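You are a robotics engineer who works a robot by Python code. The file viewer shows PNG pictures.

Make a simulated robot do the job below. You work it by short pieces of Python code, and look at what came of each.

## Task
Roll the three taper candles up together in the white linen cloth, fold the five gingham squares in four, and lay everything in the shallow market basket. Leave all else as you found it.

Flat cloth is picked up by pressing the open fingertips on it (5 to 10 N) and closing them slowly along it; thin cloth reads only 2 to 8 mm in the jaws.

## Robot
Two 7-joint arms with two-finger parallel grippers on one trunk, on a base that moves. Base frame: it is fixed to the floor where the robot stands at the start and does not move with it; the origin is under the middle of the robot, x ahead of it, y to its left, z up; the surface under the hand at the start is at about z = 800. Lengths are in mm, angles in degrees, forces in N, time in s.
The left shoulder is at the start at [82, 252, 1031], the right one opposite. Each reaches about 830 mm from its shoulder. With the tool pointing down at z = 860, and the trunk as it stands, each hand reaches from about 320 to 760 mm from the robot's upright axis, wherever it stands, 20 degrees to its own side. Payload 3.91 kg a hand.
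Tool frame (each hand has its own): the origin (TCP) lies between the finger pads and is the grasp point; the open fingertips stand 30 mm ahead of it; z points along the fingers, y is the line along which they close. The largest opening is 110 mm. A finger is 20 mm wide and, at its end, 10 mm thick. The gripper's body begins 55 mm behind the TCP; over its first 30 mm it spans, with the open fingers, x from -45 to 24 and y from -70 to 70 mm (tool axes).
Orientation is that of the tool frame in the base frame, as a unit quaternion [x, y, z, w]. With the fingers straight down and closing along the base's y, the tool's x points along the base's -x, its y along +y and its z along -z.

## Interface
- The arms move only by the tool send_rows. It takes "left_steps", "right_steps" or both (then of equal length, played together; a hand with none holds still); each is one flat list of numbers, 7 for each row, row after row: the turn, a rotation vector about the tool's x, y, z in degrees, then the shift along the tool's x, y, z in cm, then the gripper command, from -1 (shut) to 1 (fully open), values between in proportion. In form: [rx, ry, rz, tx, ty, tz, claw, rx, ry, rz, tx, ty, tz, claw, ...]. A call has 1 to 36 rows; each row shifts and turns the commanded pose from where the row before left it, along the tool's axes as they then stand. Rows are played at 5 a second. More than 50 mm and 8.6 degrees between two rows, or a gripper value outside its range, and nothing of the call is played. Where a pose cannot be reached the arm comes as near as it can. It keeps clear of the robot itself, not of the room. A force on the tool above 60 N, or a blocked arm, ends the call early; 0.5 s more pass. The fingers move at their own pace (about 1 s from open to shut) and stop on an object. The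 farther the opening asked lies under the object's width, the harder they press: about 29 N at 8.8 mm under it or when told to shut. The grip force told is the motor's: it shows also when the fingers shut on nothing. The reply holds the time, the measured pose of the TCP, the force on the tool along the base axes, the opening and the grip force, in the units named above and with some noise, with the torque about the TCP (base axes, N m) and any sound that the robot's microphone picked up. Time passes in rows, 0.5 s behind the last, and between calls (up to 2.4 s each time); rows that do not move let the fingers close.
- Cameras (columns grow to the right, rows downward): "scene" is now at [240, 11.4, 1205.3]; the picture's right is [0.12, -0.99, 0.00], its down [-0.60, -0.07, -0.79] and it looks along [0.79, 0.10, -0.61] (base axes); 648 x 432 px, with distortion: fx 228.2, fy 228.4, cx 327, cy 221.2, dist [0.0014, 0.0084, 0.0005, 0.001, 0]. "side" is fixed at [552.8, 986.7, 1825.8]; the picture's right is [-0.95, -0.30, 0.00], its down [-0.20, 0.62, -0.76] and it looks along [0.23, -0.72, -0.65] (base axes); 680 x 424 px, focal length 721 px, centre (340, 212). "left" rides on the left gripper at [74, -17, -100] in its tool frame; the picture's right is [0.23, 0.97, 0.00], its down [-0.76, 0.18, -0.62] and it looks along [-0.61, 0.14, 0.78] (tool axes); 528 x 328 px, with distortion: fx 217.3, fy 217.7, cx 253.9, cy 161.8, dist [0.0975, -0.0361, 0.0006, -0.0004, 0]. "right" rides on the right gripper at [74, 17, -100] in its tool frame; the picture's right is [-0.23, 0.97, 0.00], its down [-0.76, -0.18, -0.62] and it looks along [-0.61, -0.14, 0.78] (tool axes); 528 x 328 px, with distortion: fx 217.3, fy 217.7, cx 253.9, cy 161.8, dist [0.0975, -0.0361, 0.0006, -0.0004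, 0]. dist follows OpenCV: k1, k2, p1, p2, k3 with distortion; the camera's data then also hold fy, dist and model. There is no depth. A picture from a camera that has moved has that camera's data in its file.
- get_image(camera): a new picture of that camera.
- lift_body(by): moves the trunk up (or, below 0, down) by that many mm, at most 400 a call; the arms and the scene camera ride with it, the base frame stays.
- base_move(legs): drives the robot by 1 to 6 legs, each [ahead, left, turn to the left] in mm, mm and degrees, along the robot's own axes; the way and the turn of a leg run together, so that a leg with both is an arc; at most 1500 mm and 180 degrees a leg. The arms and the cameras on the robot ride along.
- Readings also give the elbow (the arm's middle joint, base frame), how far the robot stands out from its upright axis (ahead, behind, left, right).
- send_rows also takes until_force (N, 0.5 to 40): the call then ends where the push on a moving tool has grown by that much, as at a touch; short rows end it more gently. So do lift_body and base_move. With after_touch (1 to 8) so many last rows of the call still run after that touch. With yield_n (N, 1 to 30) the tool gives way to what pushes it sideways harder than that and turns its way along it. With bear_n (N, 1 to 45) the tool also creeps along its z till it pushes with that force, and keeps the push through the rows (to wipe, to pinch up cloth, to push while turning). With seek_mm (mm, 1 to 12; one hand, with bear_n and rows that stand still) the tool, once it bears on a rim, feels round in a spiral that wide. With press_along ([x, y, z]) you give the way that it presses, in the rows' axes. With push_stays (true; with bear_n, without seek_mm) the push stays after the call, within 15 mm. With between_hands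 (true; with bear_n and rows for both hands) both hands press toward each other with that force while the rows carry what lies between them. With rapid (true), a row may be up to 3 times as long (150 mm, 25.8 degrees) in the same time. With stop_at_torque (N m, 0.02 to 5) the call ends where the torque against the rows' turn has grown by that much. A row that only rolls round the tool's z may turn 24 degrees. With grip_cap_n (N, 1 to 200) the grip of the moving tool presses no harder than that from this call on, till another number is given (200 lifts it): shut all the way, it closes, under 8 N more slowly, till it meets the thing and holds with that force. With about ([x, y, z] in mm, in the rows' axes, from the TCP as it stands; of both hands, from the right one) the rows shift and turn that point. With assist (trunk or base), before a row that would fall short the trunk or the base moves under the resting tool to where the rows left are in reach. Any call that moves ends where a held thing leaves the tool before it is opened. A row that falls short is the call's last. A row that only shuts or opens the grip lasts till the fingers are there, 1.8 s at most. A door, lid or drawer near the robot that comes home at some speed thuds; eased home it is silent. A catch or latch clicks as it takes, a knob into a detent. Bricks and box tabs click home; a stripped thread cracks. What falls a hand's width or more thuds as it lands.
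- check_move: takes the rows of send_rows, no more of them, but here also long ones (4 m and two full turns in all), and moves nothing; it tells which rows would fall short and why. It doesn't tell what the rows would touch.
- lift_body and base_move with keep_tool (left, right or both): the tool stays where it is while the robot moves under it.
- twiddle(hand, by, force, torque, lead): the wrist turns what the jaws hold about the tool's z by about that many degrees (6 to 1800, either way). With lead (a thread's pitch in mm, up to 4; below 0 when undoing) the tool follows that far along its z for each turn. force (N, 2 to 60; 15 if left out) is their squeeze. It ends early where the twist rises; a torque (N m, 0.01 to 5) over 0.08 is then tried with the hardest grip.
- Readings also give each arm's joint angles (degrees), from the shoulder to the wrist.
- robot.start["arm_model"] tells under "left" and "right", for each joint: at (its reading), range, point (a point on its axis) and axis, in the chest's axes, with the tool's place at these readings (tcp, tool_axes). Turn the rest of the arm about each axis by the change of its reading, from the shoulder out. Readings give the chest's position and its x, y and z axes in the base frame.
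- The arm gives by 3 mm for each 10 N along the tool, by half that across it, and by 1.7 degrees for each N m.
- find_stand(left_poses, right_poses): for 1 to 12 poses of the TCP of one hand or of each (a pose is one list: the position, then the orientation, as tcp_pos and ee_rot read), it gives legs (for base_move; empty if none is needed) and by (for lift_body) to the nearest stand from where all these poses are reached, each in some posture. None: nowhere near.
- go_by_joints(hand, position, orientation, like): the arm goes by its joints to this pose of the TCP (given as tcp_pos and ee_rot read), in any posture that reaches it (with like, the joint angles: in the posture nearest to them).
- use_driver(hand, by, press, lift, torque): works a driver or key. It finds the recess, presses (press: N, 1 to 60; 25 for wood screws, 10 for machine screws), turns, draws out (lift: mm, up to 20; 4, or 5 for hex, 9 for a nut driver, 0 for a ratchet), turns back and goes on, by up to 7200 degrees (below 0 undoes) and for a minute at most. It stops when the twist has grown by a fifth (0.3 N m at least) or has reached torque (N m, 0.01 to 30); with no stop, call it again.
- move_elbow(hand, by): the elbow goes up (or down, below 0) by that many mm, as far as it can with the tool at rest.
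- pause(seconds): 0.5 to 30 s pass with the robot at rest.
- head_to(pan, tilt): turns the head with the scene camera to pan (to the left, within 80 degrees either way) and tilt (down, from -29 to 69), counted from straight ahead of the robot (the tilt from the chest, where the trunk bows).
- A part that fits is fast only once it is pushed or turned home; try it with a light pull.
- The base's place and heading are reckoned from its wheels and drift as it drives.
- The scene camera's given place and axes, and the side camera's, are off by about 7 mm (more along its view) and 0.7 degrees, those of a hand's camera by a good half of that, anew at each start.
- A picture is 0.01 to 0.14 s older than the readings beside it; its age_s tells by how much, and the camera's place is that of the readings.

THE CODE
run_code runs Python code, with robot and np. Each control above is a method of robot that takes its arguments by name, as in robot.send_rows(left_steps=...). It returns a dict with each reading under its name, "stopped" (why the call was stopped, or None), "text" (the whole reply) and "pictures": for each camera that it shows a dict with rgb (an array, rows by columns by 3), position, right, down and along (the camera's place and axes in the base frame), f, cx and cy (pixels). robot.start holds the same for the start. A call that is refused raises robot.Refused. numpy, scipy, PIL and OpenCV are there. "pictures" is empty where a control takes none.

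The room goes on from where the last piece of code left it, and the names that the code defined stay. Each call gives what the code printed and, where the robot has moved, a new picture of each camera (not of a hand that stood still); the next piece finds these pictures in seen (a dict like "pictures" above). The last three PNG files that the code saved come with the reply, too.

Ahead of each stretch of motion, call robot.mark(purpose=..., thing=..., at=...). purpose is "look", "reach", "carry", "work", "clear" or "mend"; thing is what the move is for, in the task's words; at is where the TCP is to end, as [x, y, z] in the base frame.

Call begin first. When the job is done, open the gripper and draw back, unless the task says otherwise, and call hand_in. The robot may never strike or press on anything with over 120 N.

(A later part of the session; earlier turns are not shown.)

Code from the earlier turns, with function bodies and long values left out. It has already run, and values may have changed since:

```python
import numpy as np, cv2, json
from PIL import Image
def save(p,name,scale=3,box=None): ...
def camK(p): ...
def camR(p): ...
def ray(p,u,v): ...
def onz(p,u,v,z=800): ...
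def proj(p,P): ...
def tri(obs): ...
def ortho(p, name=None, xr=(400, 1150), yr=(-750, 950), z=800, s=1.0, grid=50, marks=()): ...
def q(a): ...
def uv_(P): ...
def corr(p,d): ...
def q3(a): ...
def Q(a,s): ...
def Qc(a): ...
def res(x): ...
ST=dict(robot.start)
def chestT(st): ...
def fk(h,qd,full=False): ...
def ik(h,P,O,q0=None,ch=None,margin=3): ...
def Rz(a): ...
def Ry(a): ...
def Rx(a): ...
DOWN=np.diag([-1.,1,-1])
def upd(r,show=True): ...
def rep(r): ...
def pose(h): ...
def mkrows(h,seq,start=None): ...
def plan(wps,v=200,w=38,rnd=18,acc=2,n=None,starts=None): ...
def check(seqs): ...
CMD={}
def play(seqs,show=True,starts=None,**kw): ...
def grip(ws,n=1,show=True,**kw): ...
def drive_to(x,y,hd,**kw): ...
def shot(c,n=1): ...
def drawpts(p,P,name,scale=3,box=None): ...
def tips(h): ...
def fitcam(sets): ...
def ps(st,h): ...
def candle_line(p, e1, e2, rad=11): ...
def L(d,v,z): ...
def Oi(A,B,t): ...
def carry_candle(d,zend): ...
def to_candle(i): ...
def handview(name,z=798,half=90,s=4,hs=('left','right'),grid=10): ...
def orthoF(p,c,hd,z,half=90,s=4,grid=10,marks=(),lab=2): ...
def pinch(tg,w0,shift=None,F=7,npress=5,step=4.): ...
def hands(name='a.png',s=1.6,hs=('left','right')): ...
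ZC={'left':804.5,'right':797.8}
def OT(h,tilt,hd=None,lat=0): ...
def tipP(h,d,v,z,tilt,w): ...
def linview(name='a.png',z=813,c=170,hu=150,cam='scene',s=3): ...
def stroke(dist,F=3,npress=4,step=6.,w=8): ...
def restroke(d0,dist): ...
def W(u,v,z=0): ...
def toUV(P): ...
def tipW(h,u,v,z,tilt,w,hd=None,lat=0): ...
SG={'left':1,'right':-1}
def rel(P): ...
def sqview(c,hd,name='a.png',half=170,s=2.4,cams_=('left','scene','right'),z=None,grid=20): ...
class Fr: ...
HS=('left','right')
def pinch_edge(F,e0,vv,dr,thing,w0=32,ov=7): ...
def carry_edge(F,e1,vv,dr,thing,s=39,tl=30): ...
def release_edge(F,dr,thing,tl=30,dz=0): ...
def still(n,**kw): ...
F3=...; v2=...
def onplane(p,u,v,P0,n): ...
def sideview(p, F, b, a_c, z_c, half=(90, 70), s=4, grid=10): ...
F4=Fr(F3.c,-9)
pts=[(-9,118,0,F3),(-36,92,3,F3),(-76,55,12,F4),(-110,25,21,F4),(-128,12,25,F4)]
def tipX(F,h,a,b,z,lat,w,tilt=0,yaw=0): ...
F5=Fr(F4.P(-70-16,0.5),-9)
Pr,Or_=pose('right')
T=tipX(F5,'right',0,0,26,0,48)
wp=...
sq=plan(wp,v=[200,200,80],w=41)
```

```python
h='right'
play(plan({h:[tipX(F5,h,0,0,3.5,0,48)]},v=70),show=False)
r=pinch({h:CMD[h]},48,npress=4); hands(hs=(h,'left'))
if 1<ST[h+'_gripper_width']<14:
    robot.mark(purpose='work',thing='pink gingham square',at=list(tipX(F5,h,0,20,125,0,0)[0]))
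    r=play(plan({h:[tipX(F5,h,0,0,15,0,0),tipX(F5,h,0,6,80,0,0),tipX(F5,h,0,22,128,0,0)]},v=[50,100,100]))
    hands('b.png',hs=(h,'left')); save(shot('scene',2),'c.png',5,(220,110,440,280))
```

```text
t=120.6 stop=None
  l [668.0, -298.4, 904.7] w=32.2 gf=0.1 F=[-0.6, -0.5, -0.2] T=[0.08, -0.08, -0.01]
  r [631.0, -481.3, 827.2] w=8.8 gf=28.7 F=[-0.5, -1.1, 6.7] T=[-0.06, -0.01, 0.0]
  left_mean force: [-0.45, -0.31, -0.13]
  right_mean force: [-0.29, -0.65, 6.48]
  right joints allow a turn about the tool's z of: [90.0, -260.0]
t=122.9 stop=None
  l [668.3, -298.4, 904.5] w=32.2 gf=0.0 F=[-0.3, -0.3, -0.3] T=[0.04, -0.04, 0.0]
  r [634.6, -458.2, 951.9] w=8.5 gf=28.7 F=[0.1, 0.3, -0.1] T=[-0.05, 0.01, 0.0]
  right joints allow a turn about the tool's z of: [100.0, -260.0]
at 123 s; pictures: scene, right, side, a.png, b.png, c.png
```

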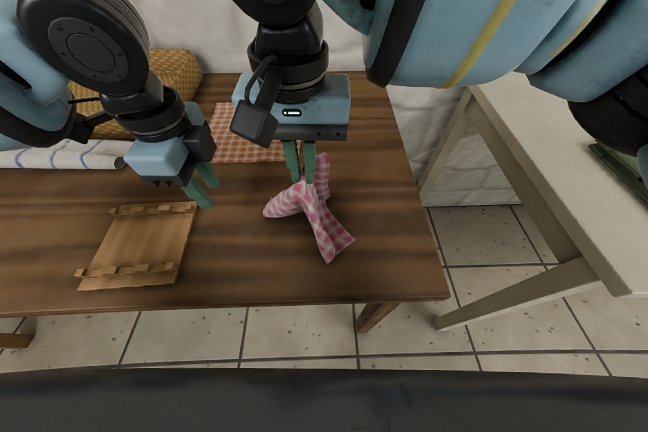

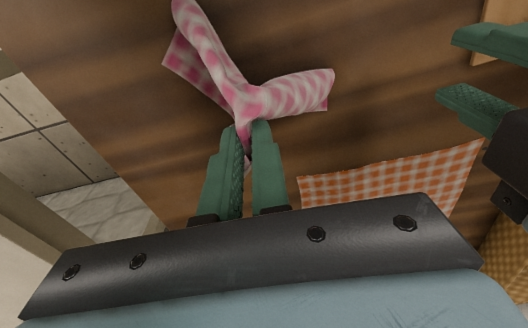

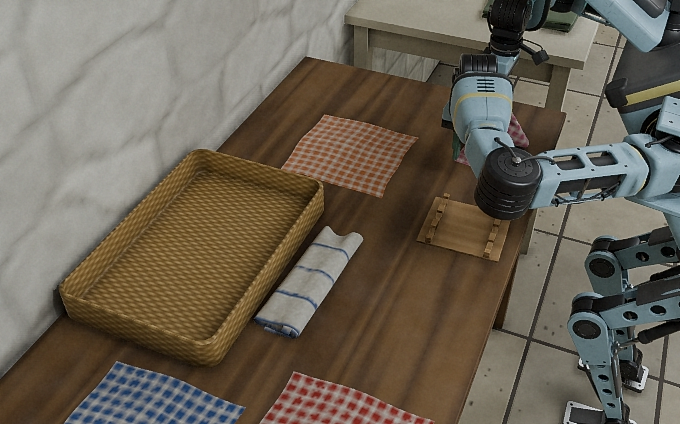

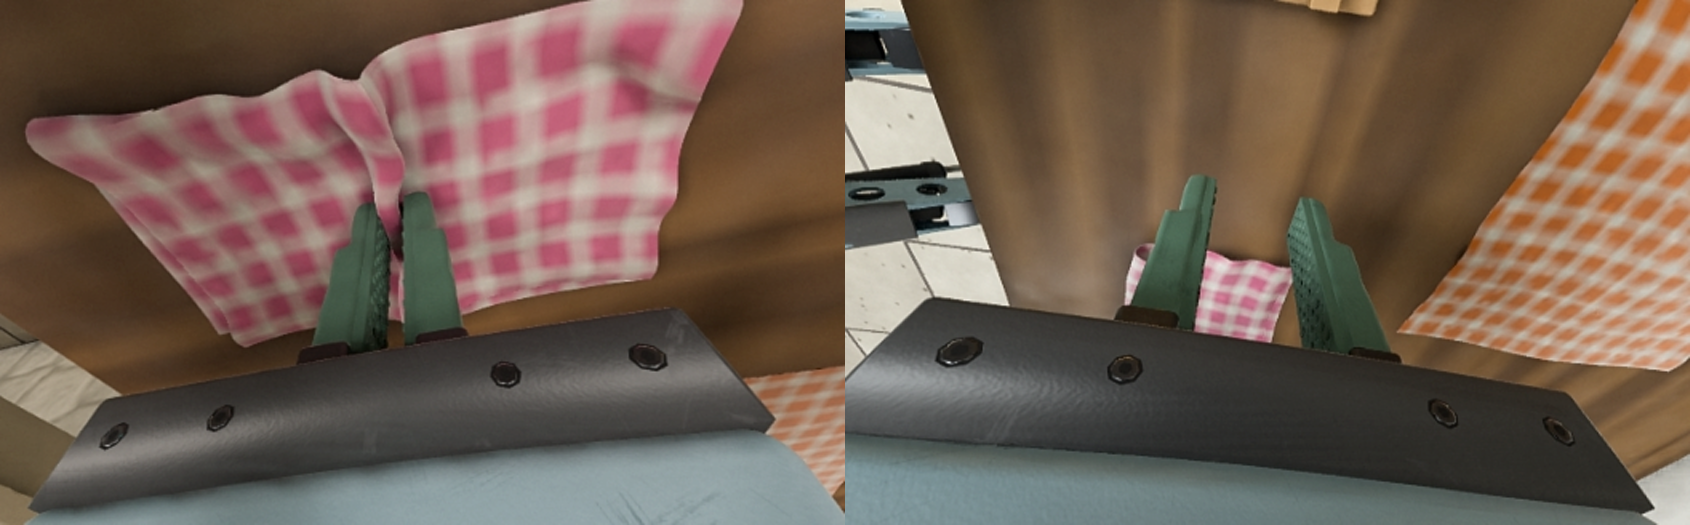

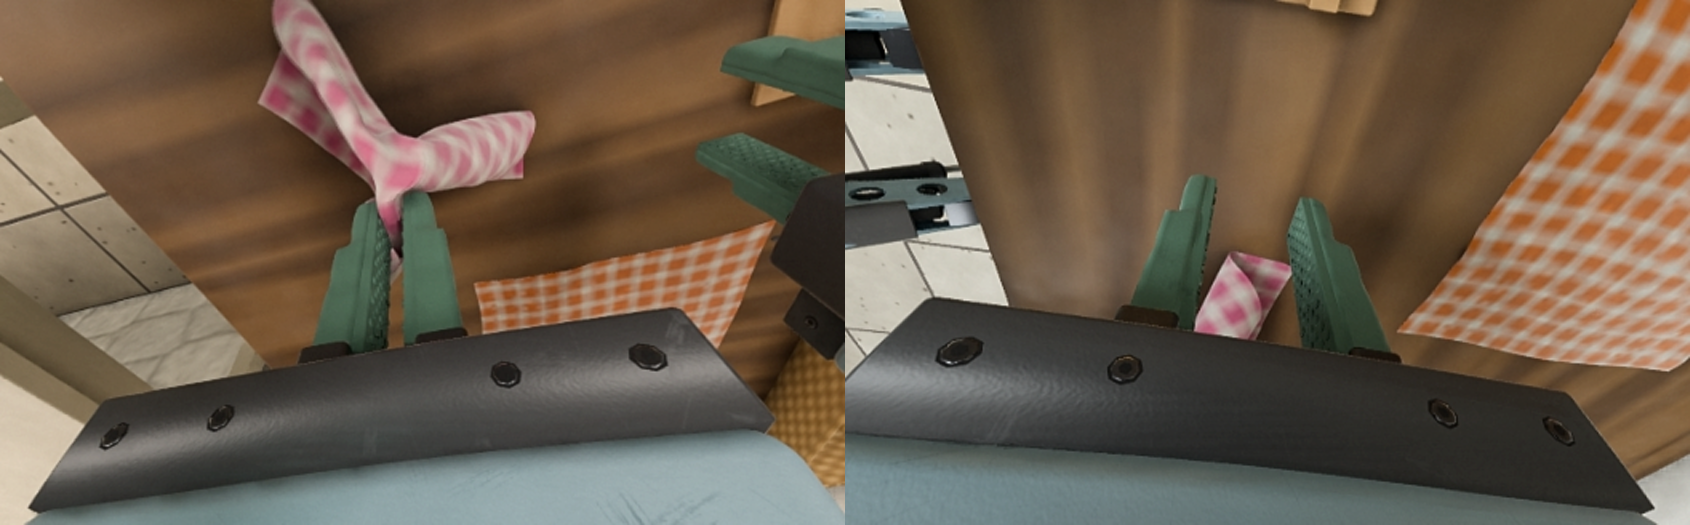

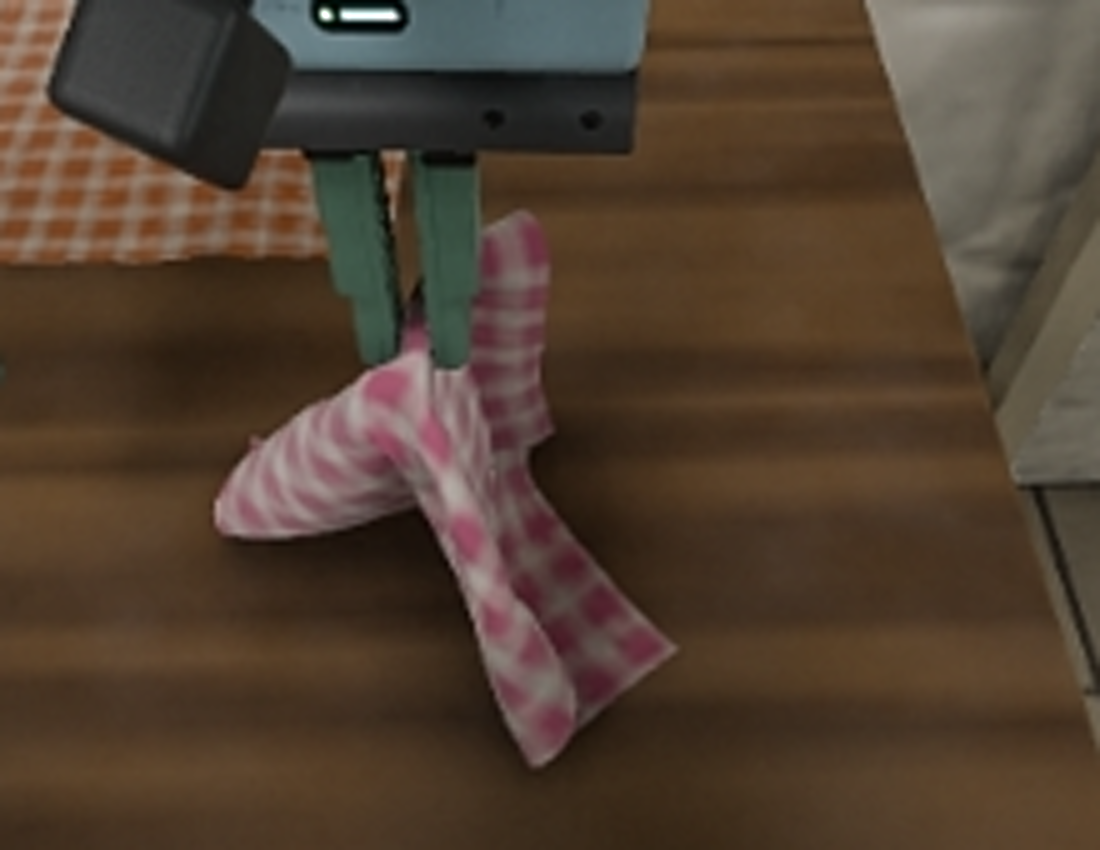

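```python
robot.mark(purpose='mend',thing='pink gingham square',at=list(tipX(F5,h,0,8,6,0,0)[0]))
r=play(plan({h:[tipX(F5,h,0,12,80,0,0),tipX(F5,h,0,8,40,0,0)]},v=[70,60]))
hands('a.png',hs=(h,'left')); save(shot('scene',2),'b.png',5,(220,130,440,300))
```

```text
t=125.3 stop=None
  l [668.3, -298.4, 904.5] w=32.2 gf=0.0 F=[-0.2, -0.3, -0.3] T=[0.04, -0.03, 0.0]
  r [632.3, -473.2, 868.1] w=8.5 gf=28.5 F=[-0.1, 0.1, 0.2] T=[-0.02, 0.0, 0.0]
  right joints allow a turn about the tool's z of: [80.0, -260.0]
at 125 s; pictures: scene, right, side, a.png, b.png
```

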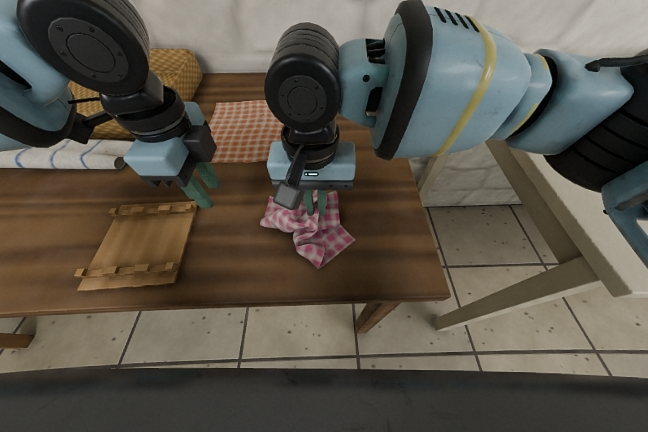

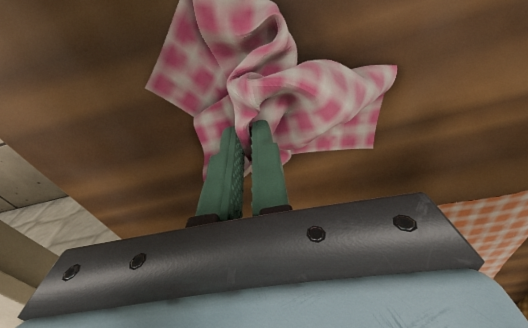

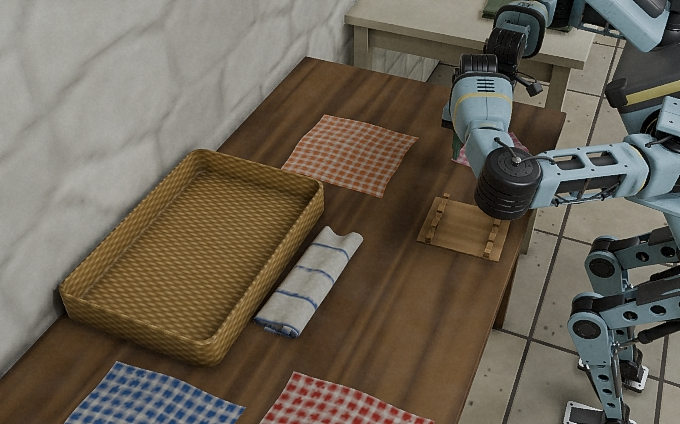

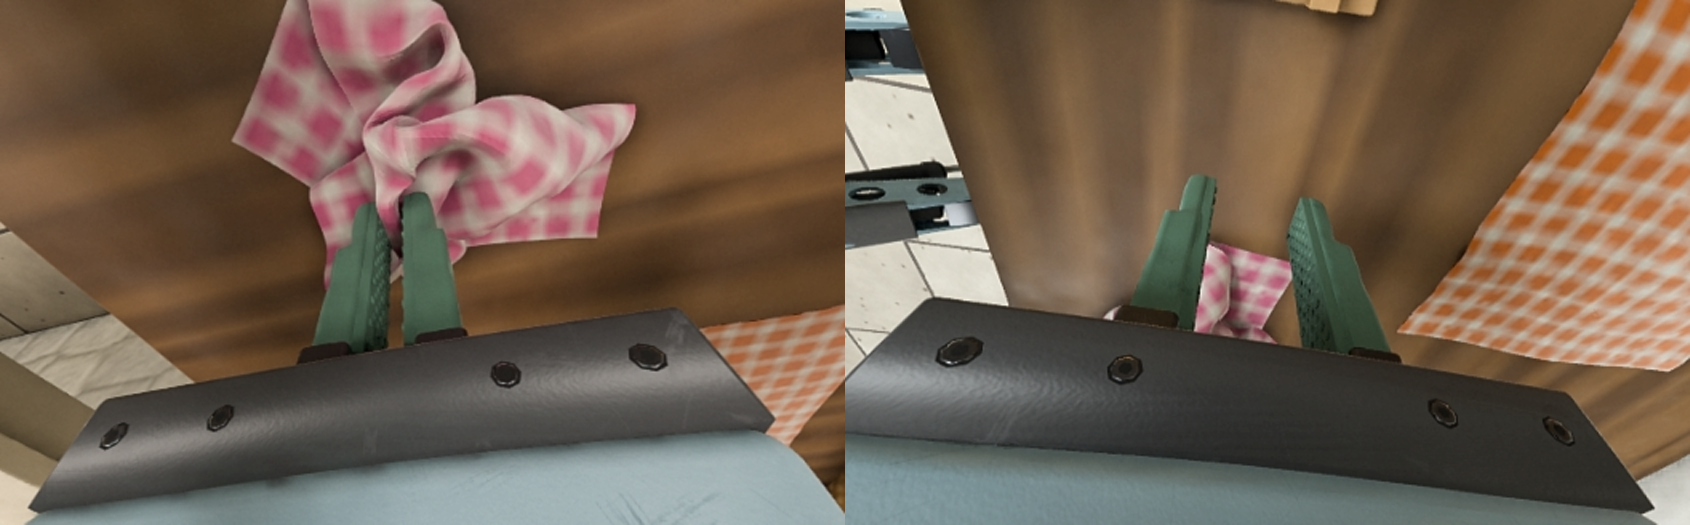

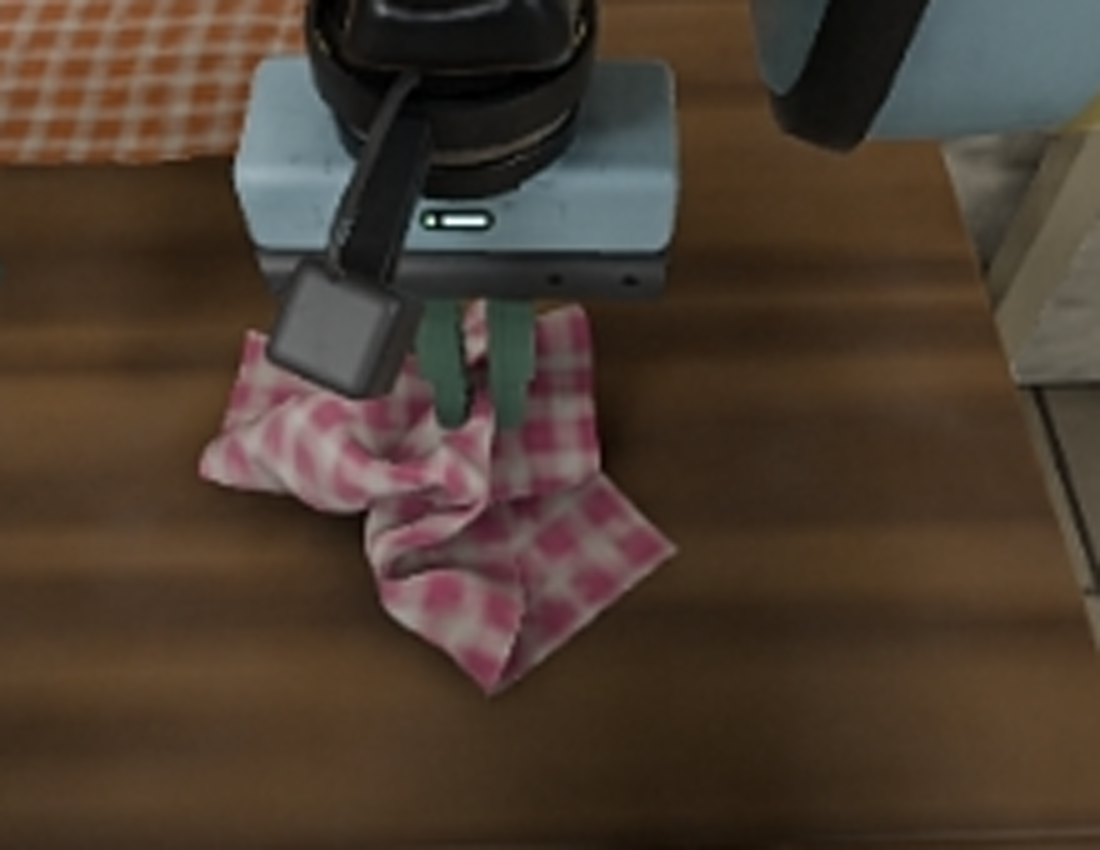

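```python
robot.mark(purpose='mend',thing='pink gingham square',at=list(F5.tip('right',0,-110,85,0,36)[0]))
Pr,Or_=pose('right'); T=F5.tip('right',-10,-120,85,0,36)
sq=plan({h:[tipX(F5,h,4,8,32,0,0)]},v=40); play(sq,show=False)
grip({h:[22,36]},show=False)
sq=plan({h:[tipX(F5,h,4,6,70,0,36),(tipX(F5,h,0,-110,95,0,36)[0],Oi(Or_,T[1],.6),36)]},v=[100,140],w=41); r=play(sq)
ps_=sqview(F5.c,F5.hd,'a.png',half=150,s=3.4,cams_=('scene',),z={'scene':806,'right':800})
hands('b.png'); save(shot('side',3),'c.png',8,(430,90,560,190))
```

```text
t=130.0 stop=None
  l [668.3, -298.3, 904.5] w=32.2 gf=0.0 F=[-0.2, -0.4, -0.1] T=[0.06, -0.02, 0.0]
  r [612.6, -589.4, 922.8] w=35.5 gf=0.1 F=[0.1, 0.1, 0.1] T=[-0.02, 0.03, 0.0]
  right joints allow a turn about the tool's z of: [140.0, -200.0]
at 130 s; pictures: scene, right, side, a.png, b.png, c.png
```

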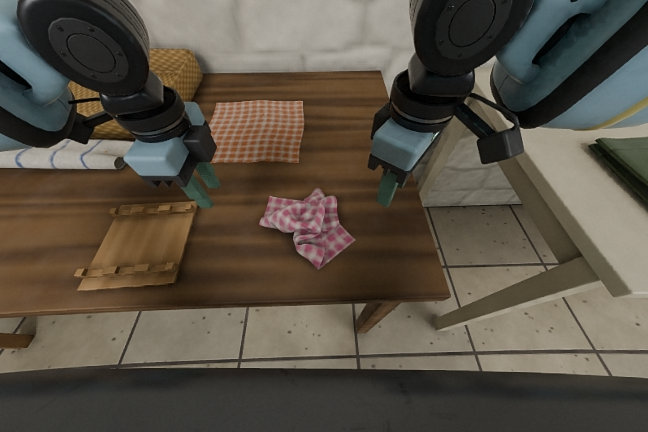

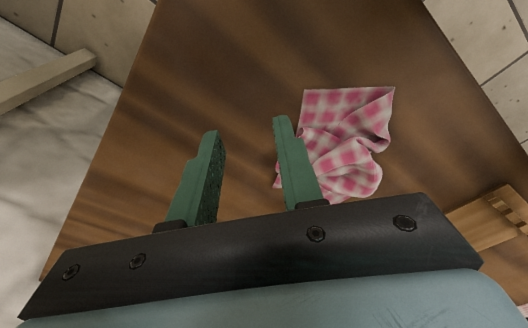

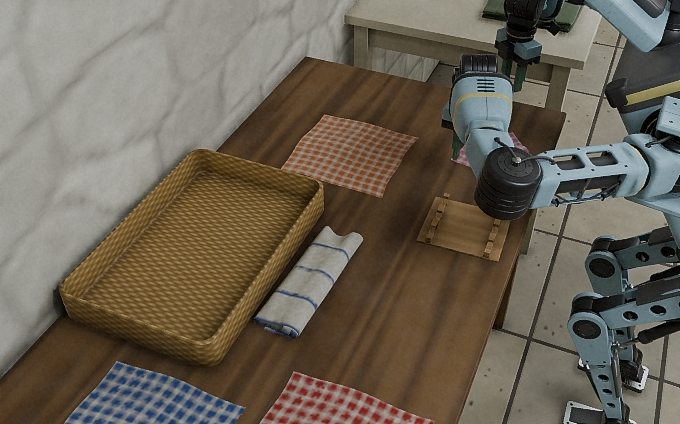

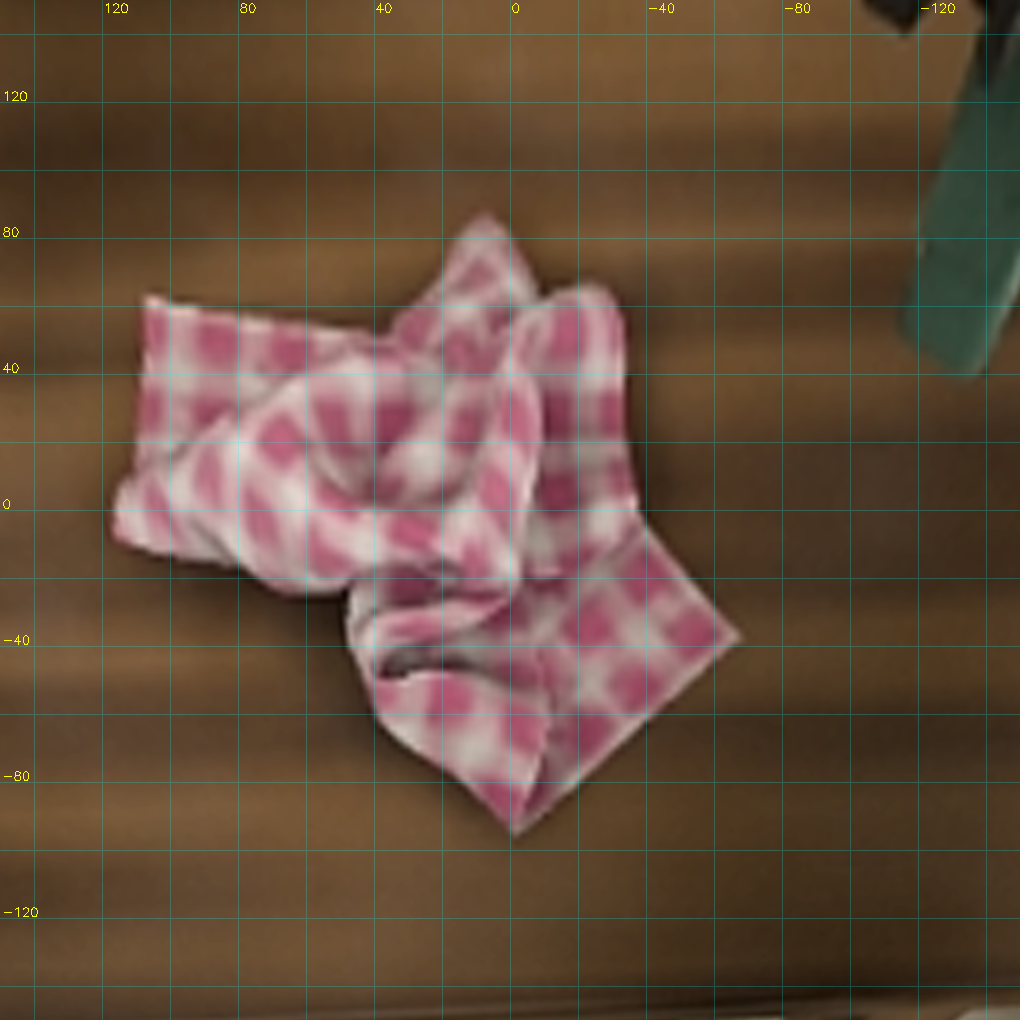

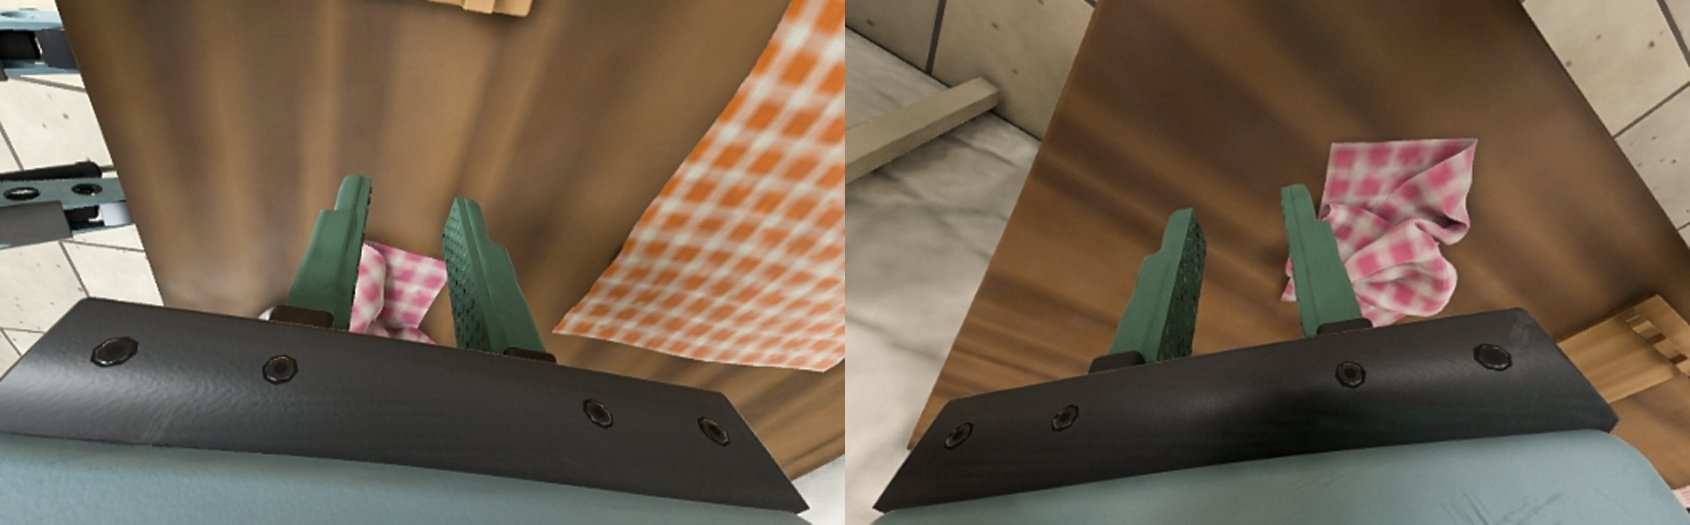

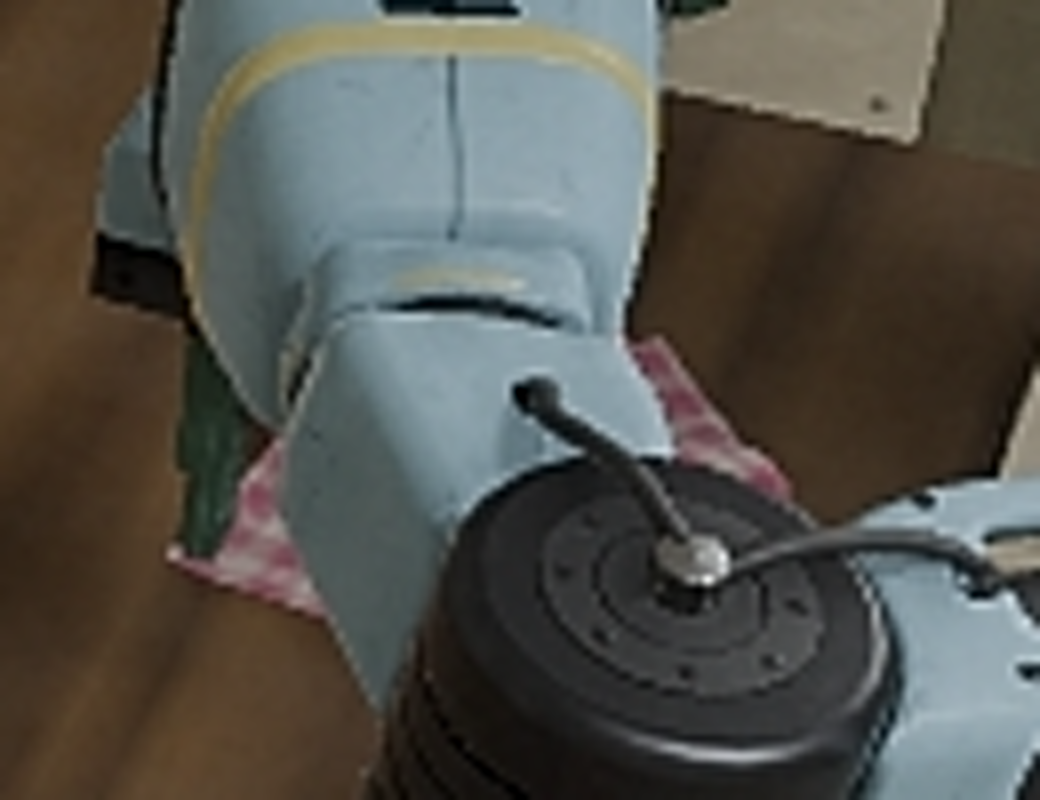

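```python
FB=Fr(F5.P(62,107),F5.hd-9); FA=Fr(F5.P(-37,-67),F5.hd-48)
FF={'left':FB,'right':FA}; bb={'left':-13,'right':13}
robot.mark(purpose='mend',thing='pink gingham square',at=list(FA.tip('right',-18,13,0,0,24)[0]))
sq=plan({h:[FF[h].tip(h,-18,bb[h]+6*SG[h],55,0,24),FF[h].tip(h,-18,bb[h],24,0,24)] for h in HS},v=[170,80]); print(check(sq)); r=play(sq)
def handviewF(FF,name='a.png',z=None,half=70,s=5):
    z=z or {'left':804.5,'right':798}; ims=[]
    for h in FF: ims.append(orthoF(shot(h,2),FF[h].c,FF[h].hd,z[h],half,s,10,marks=tips(h)))
    Image.fromarray(np.hstack(ims)).save(name)
handviewF(FF,half=80)
```

```text
every row is in reach
t=131.6 stop=None
  l [688.4, -391.2, 858.4] w=25.1 gf=0.2 F=[-0.3, -0.4, -0.3] T=[0.08, -0.04, -0.01]
  r [586.0, -518.4, 851.7] w=25.4 gf=0.1 F=[-0.2, 0.2, -0.3] T=[-0.03, -0.02, 0.0]
  left joints allow a turn about the tool's z of: [140.0, -200.0]
  right joints allow a turn about the tool's z of: [120.0, -220.0]
at 132 s; pictures: scene, right, left, side, a.png
```

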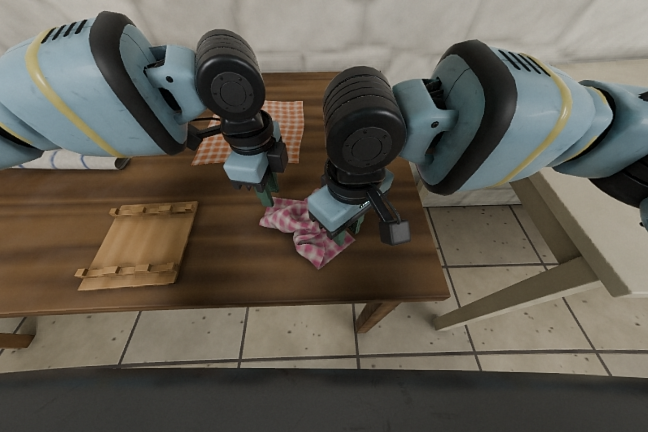

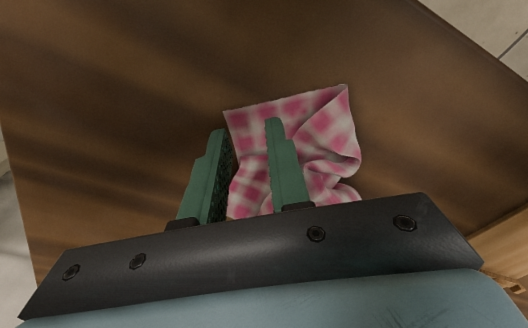

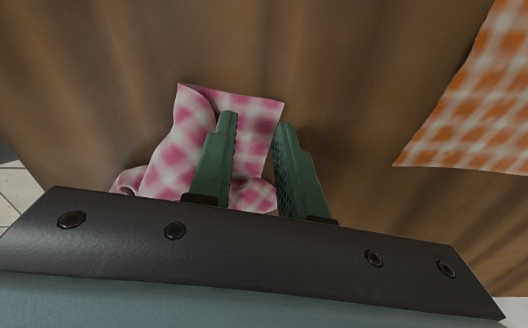

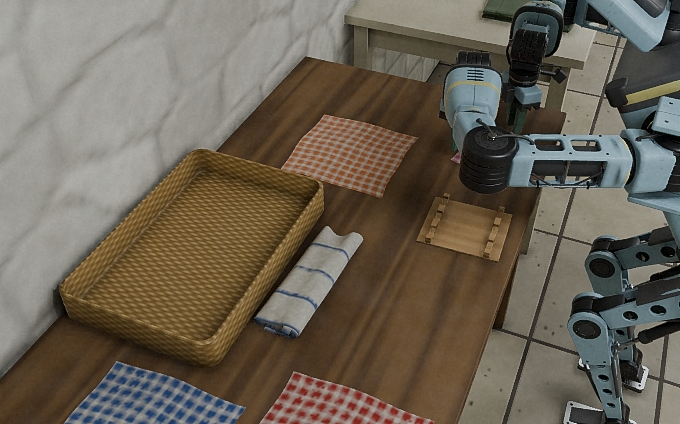

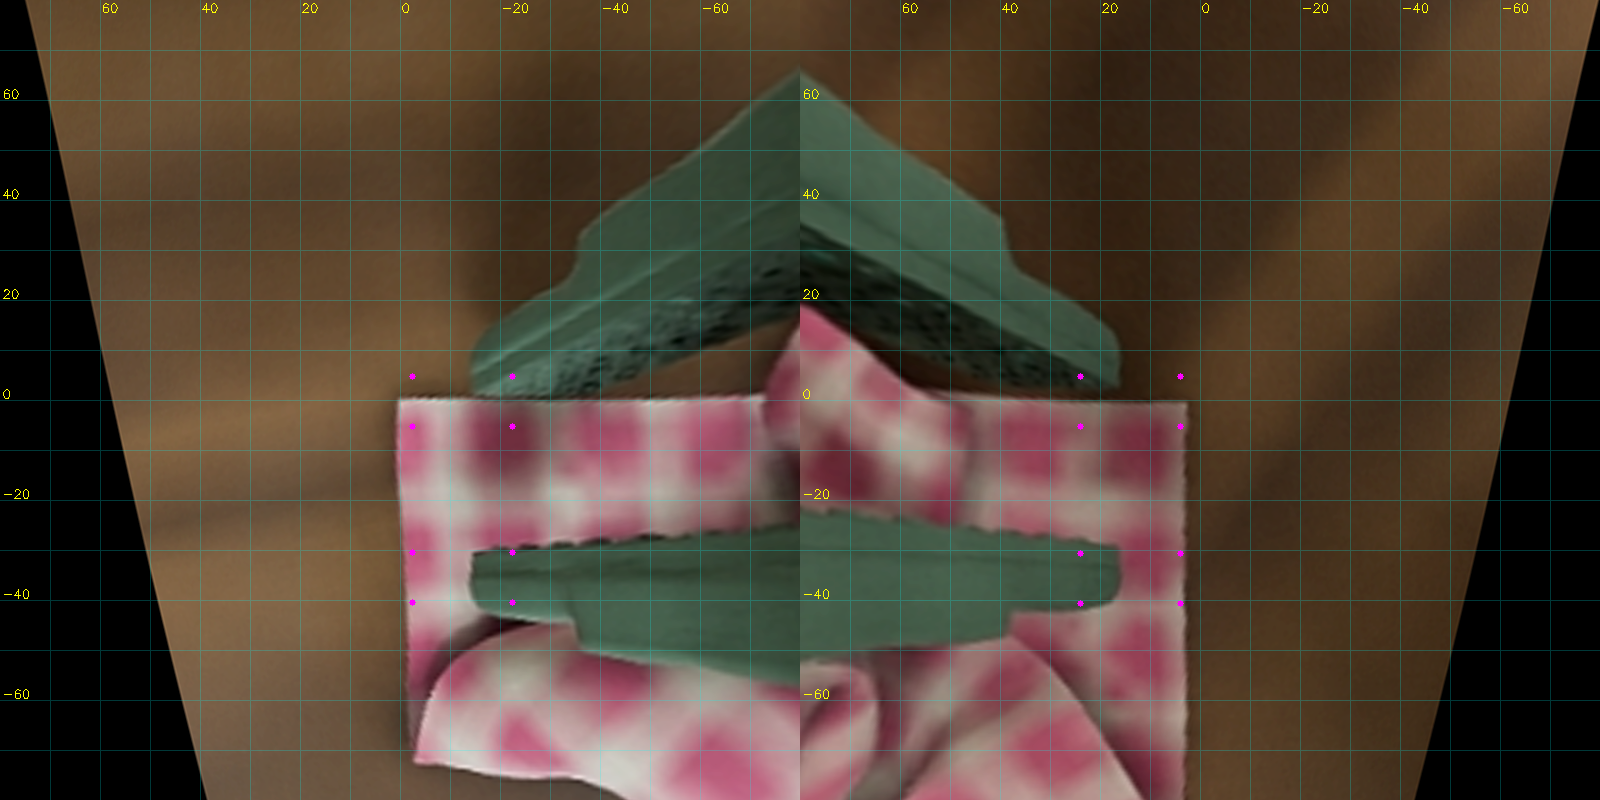

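```python
bb={'left':-13,'right':15}
play(plan({h:[FF[h].tip(h,-18,bb[h],3,0,24)] for h in HS},v=60),show=False)
r=pinch({h:CMD[h] for h in HS},24,shift={h:-FF[h].eu*9 for h in HS},npress=4)
hands()
if all(1<ST[h+'_gripper_width']<9 for h in HS):
    F6=Fr(F5.P(60,20),-8); vv={'left':108,'right':-108}
    wp={}
    for h in HS:
        P,O=pose(h); T=F6.tip(h,0,vv[h],238,0,0)
        wp[h]=[(P+[0,0,25],O,0),(P+(T[0]-P)*[.6,.6,.55],Oi(O,T[1],.7),0),T]
    sq=plan(wp,v=[60,130,130]); print(check(sq)); r=play(sq)
    hands('b.png'); save(shot('scene',2),'c.png',4,(180,30,470,280))
```

```text
t=135.1 stop=None
  l [680.0, -389.4, 835.5] w=0.0 gf=22.7 F=[1.5, -0.6, 7.9] T=[0.06, -0.11, -0.01]
  r [582.6, -511.0, 827.2] w=0.0 gf=22.7 F=[0.9, -1.5, 7.2] T=[-0.06, -0.02, 0.0]
  left_mean force: [1.15, -0.78, 6.85]
  right_mean force: [0.95, -1.46, 7.28]
  left joints allow a turn about the tool's z of: [140.0, -200.0]
  right joints allow a turn about the tool's z of: [120.0, -220.0]
at 135 s; pictures: scene, right, left, side, a.png
```

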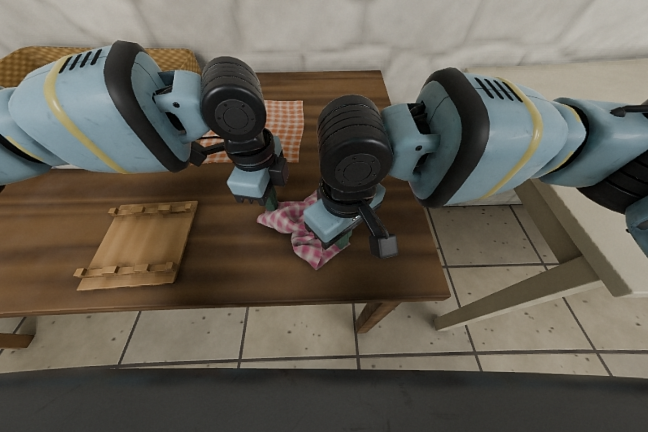

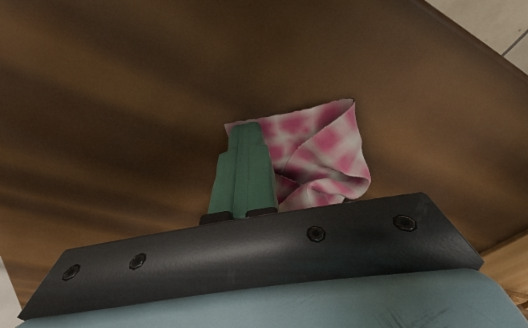

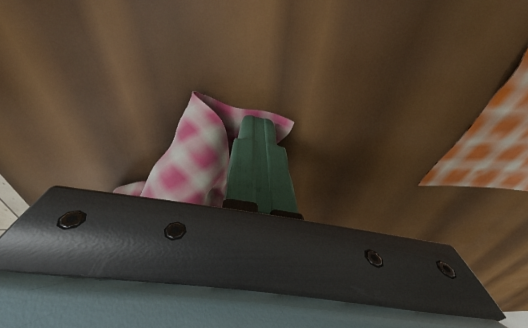

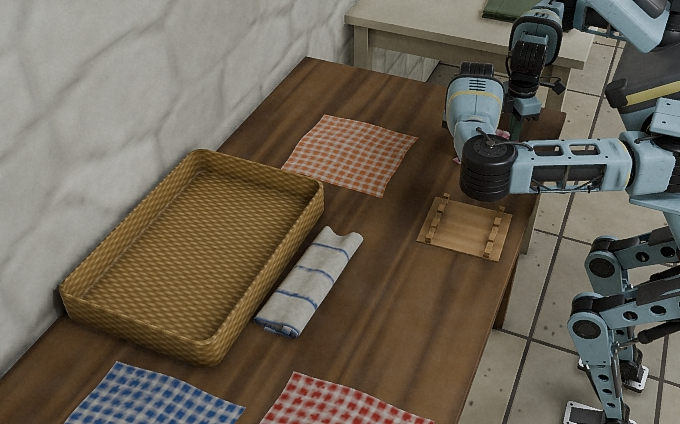

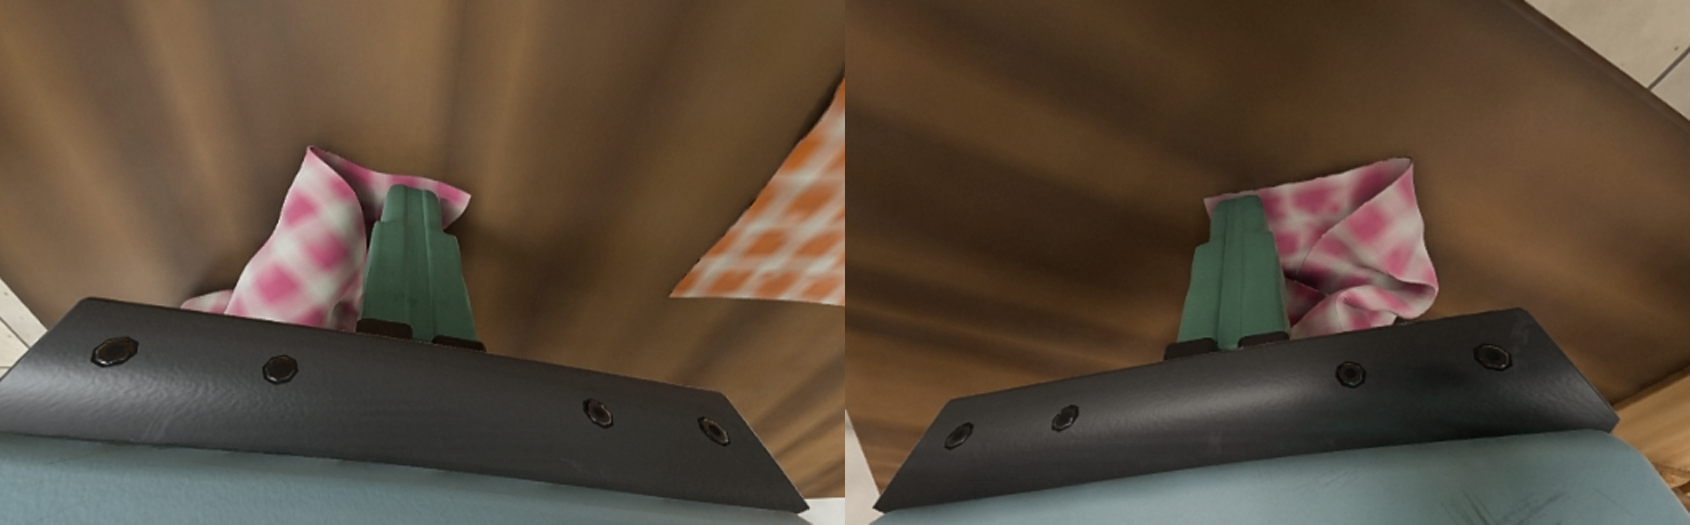

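```python
wp={}
for h in HS:
    P,O=pose(h); wp[h]=[(P+[0,0,10],O,0),(P+[0,0,22],O,34)]
r=play(plan(wp,v=[50,40]),show=False)
handviewF(FF,half=80)
```

```text
at 136 s; pictures: scene, right, left, side, a.png
```

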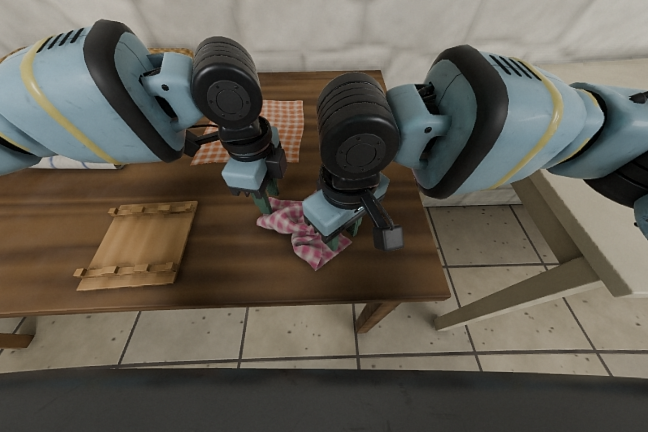

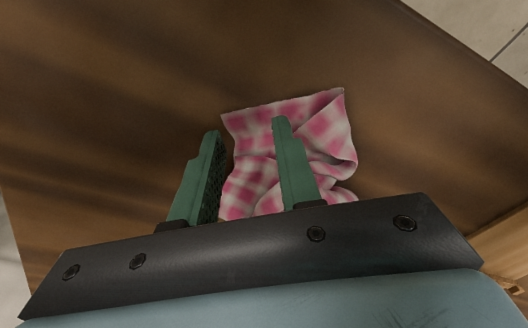

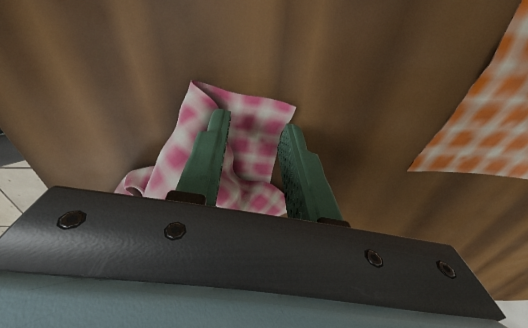

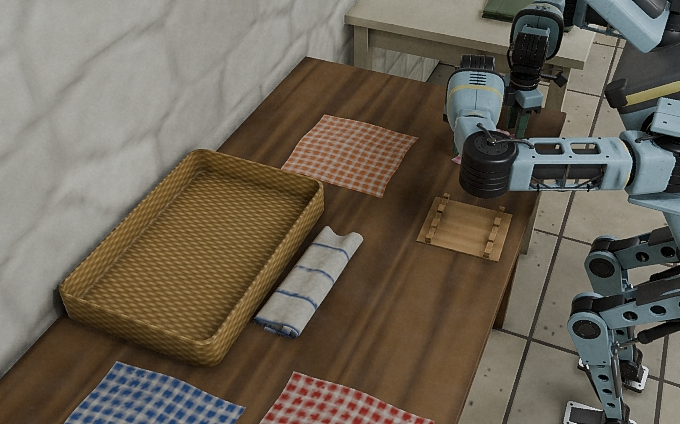

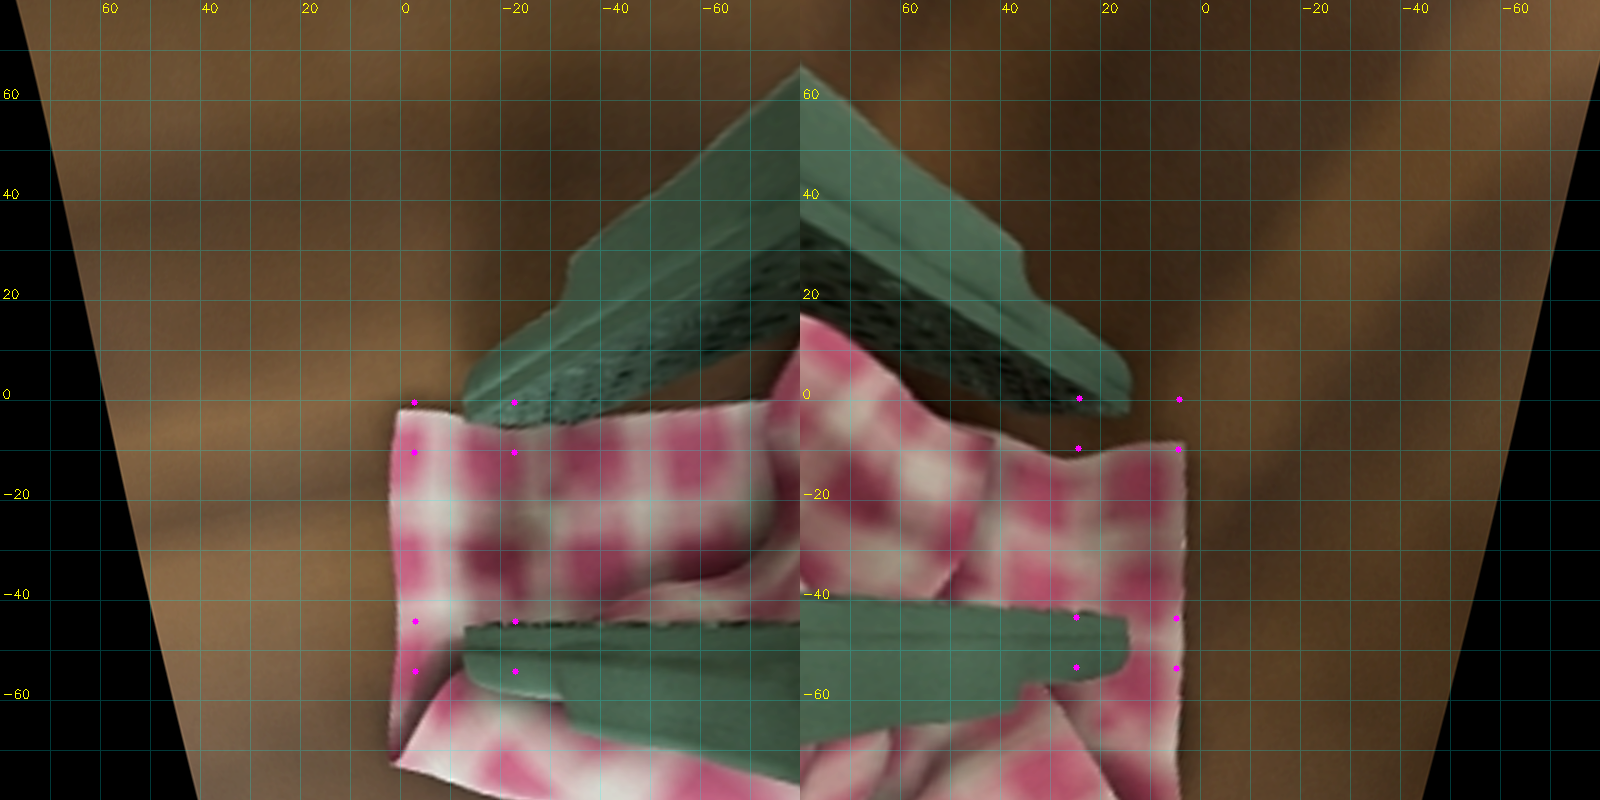

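```python
bb={'left':-8.5,'right':14}; aa={'left':-26.5,'right':-34}
play(plan({h:[FF[h].tip(h,aa[h],bb[h],14,0,34),FF[h].tip(h,aa[h],bb[h],3,0,34)] for h in HS},v=50),show=False)
r=pinch({h:CMD[h] for h in HS},34,shift={h:-FF[h].eu*12 for h in HS},npress=4,F=9,step=3.8)
hands()
def lift_hang():
    wp={}
    for h in HS:
        P,O=pose(h); T=F6.tip(h,0,vv[h],228,0,0)
        wp[h]=[(P+[0,0,25],O,0),(P+(T[0]-P)*[.6,.6,.55],Oi(O,T[1],.7),0),T]
    sq=plan(wp,v=[60,130,130]); print(check(sq)); r=play(sq)
    hands('b.png'); save(shot('scene',2),'c.png',4,(180,30,470,280))
F6=Fr(F5.P(60,20),-8); vv={'left':110,'right':-110}
if all(1<ST[h+'_gripper_width']<9 for h in HS): lift_hang()
```

```text
t=140.5 stop=None
  l [671.1, -381.9, 835.3] w=2.1 gf=19.4 F=[1.3, -1.5, 7.1] T=[0.06, -0.06, 0.0]
  r [572.4, -495.9, 827.6] w=2.2 gf=9.7 F=[1.0, -2.1, 9.4] T=[-0.03, 0.0, 0.01]
  left_mean force: [1.63, -1.15, 8.42]
  right_mean force: [1.08, -2.06, 9.6]
  left joints allow a turn about the tool's z of: [140.0, -200.0]
  right joints allow a turn about the tool's z of: [120.0, -220.0]
every row is in reach
t=143.6 stop=None
  l [708.9, -362.0, 1058.1] w=1.9 gf=19.8 F=[-0.4, -0.2, -0.3] T=[0.04, -0.05, -0.02]
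  r [679.1, -578.3, 1052.1] w=2.2 gf=9.2 F=[-0.1, 0.2, 0.1] T=[-0.02, -0.01, -0.01]
  left joints allow a turn about the tool's z of: [140.0, -210.0]
  right joints allow a turn about the tool's z of: [200.0, -150.0]
at 145 s; pictures: scene, right, left, side, a.png, b.png, c.png
```

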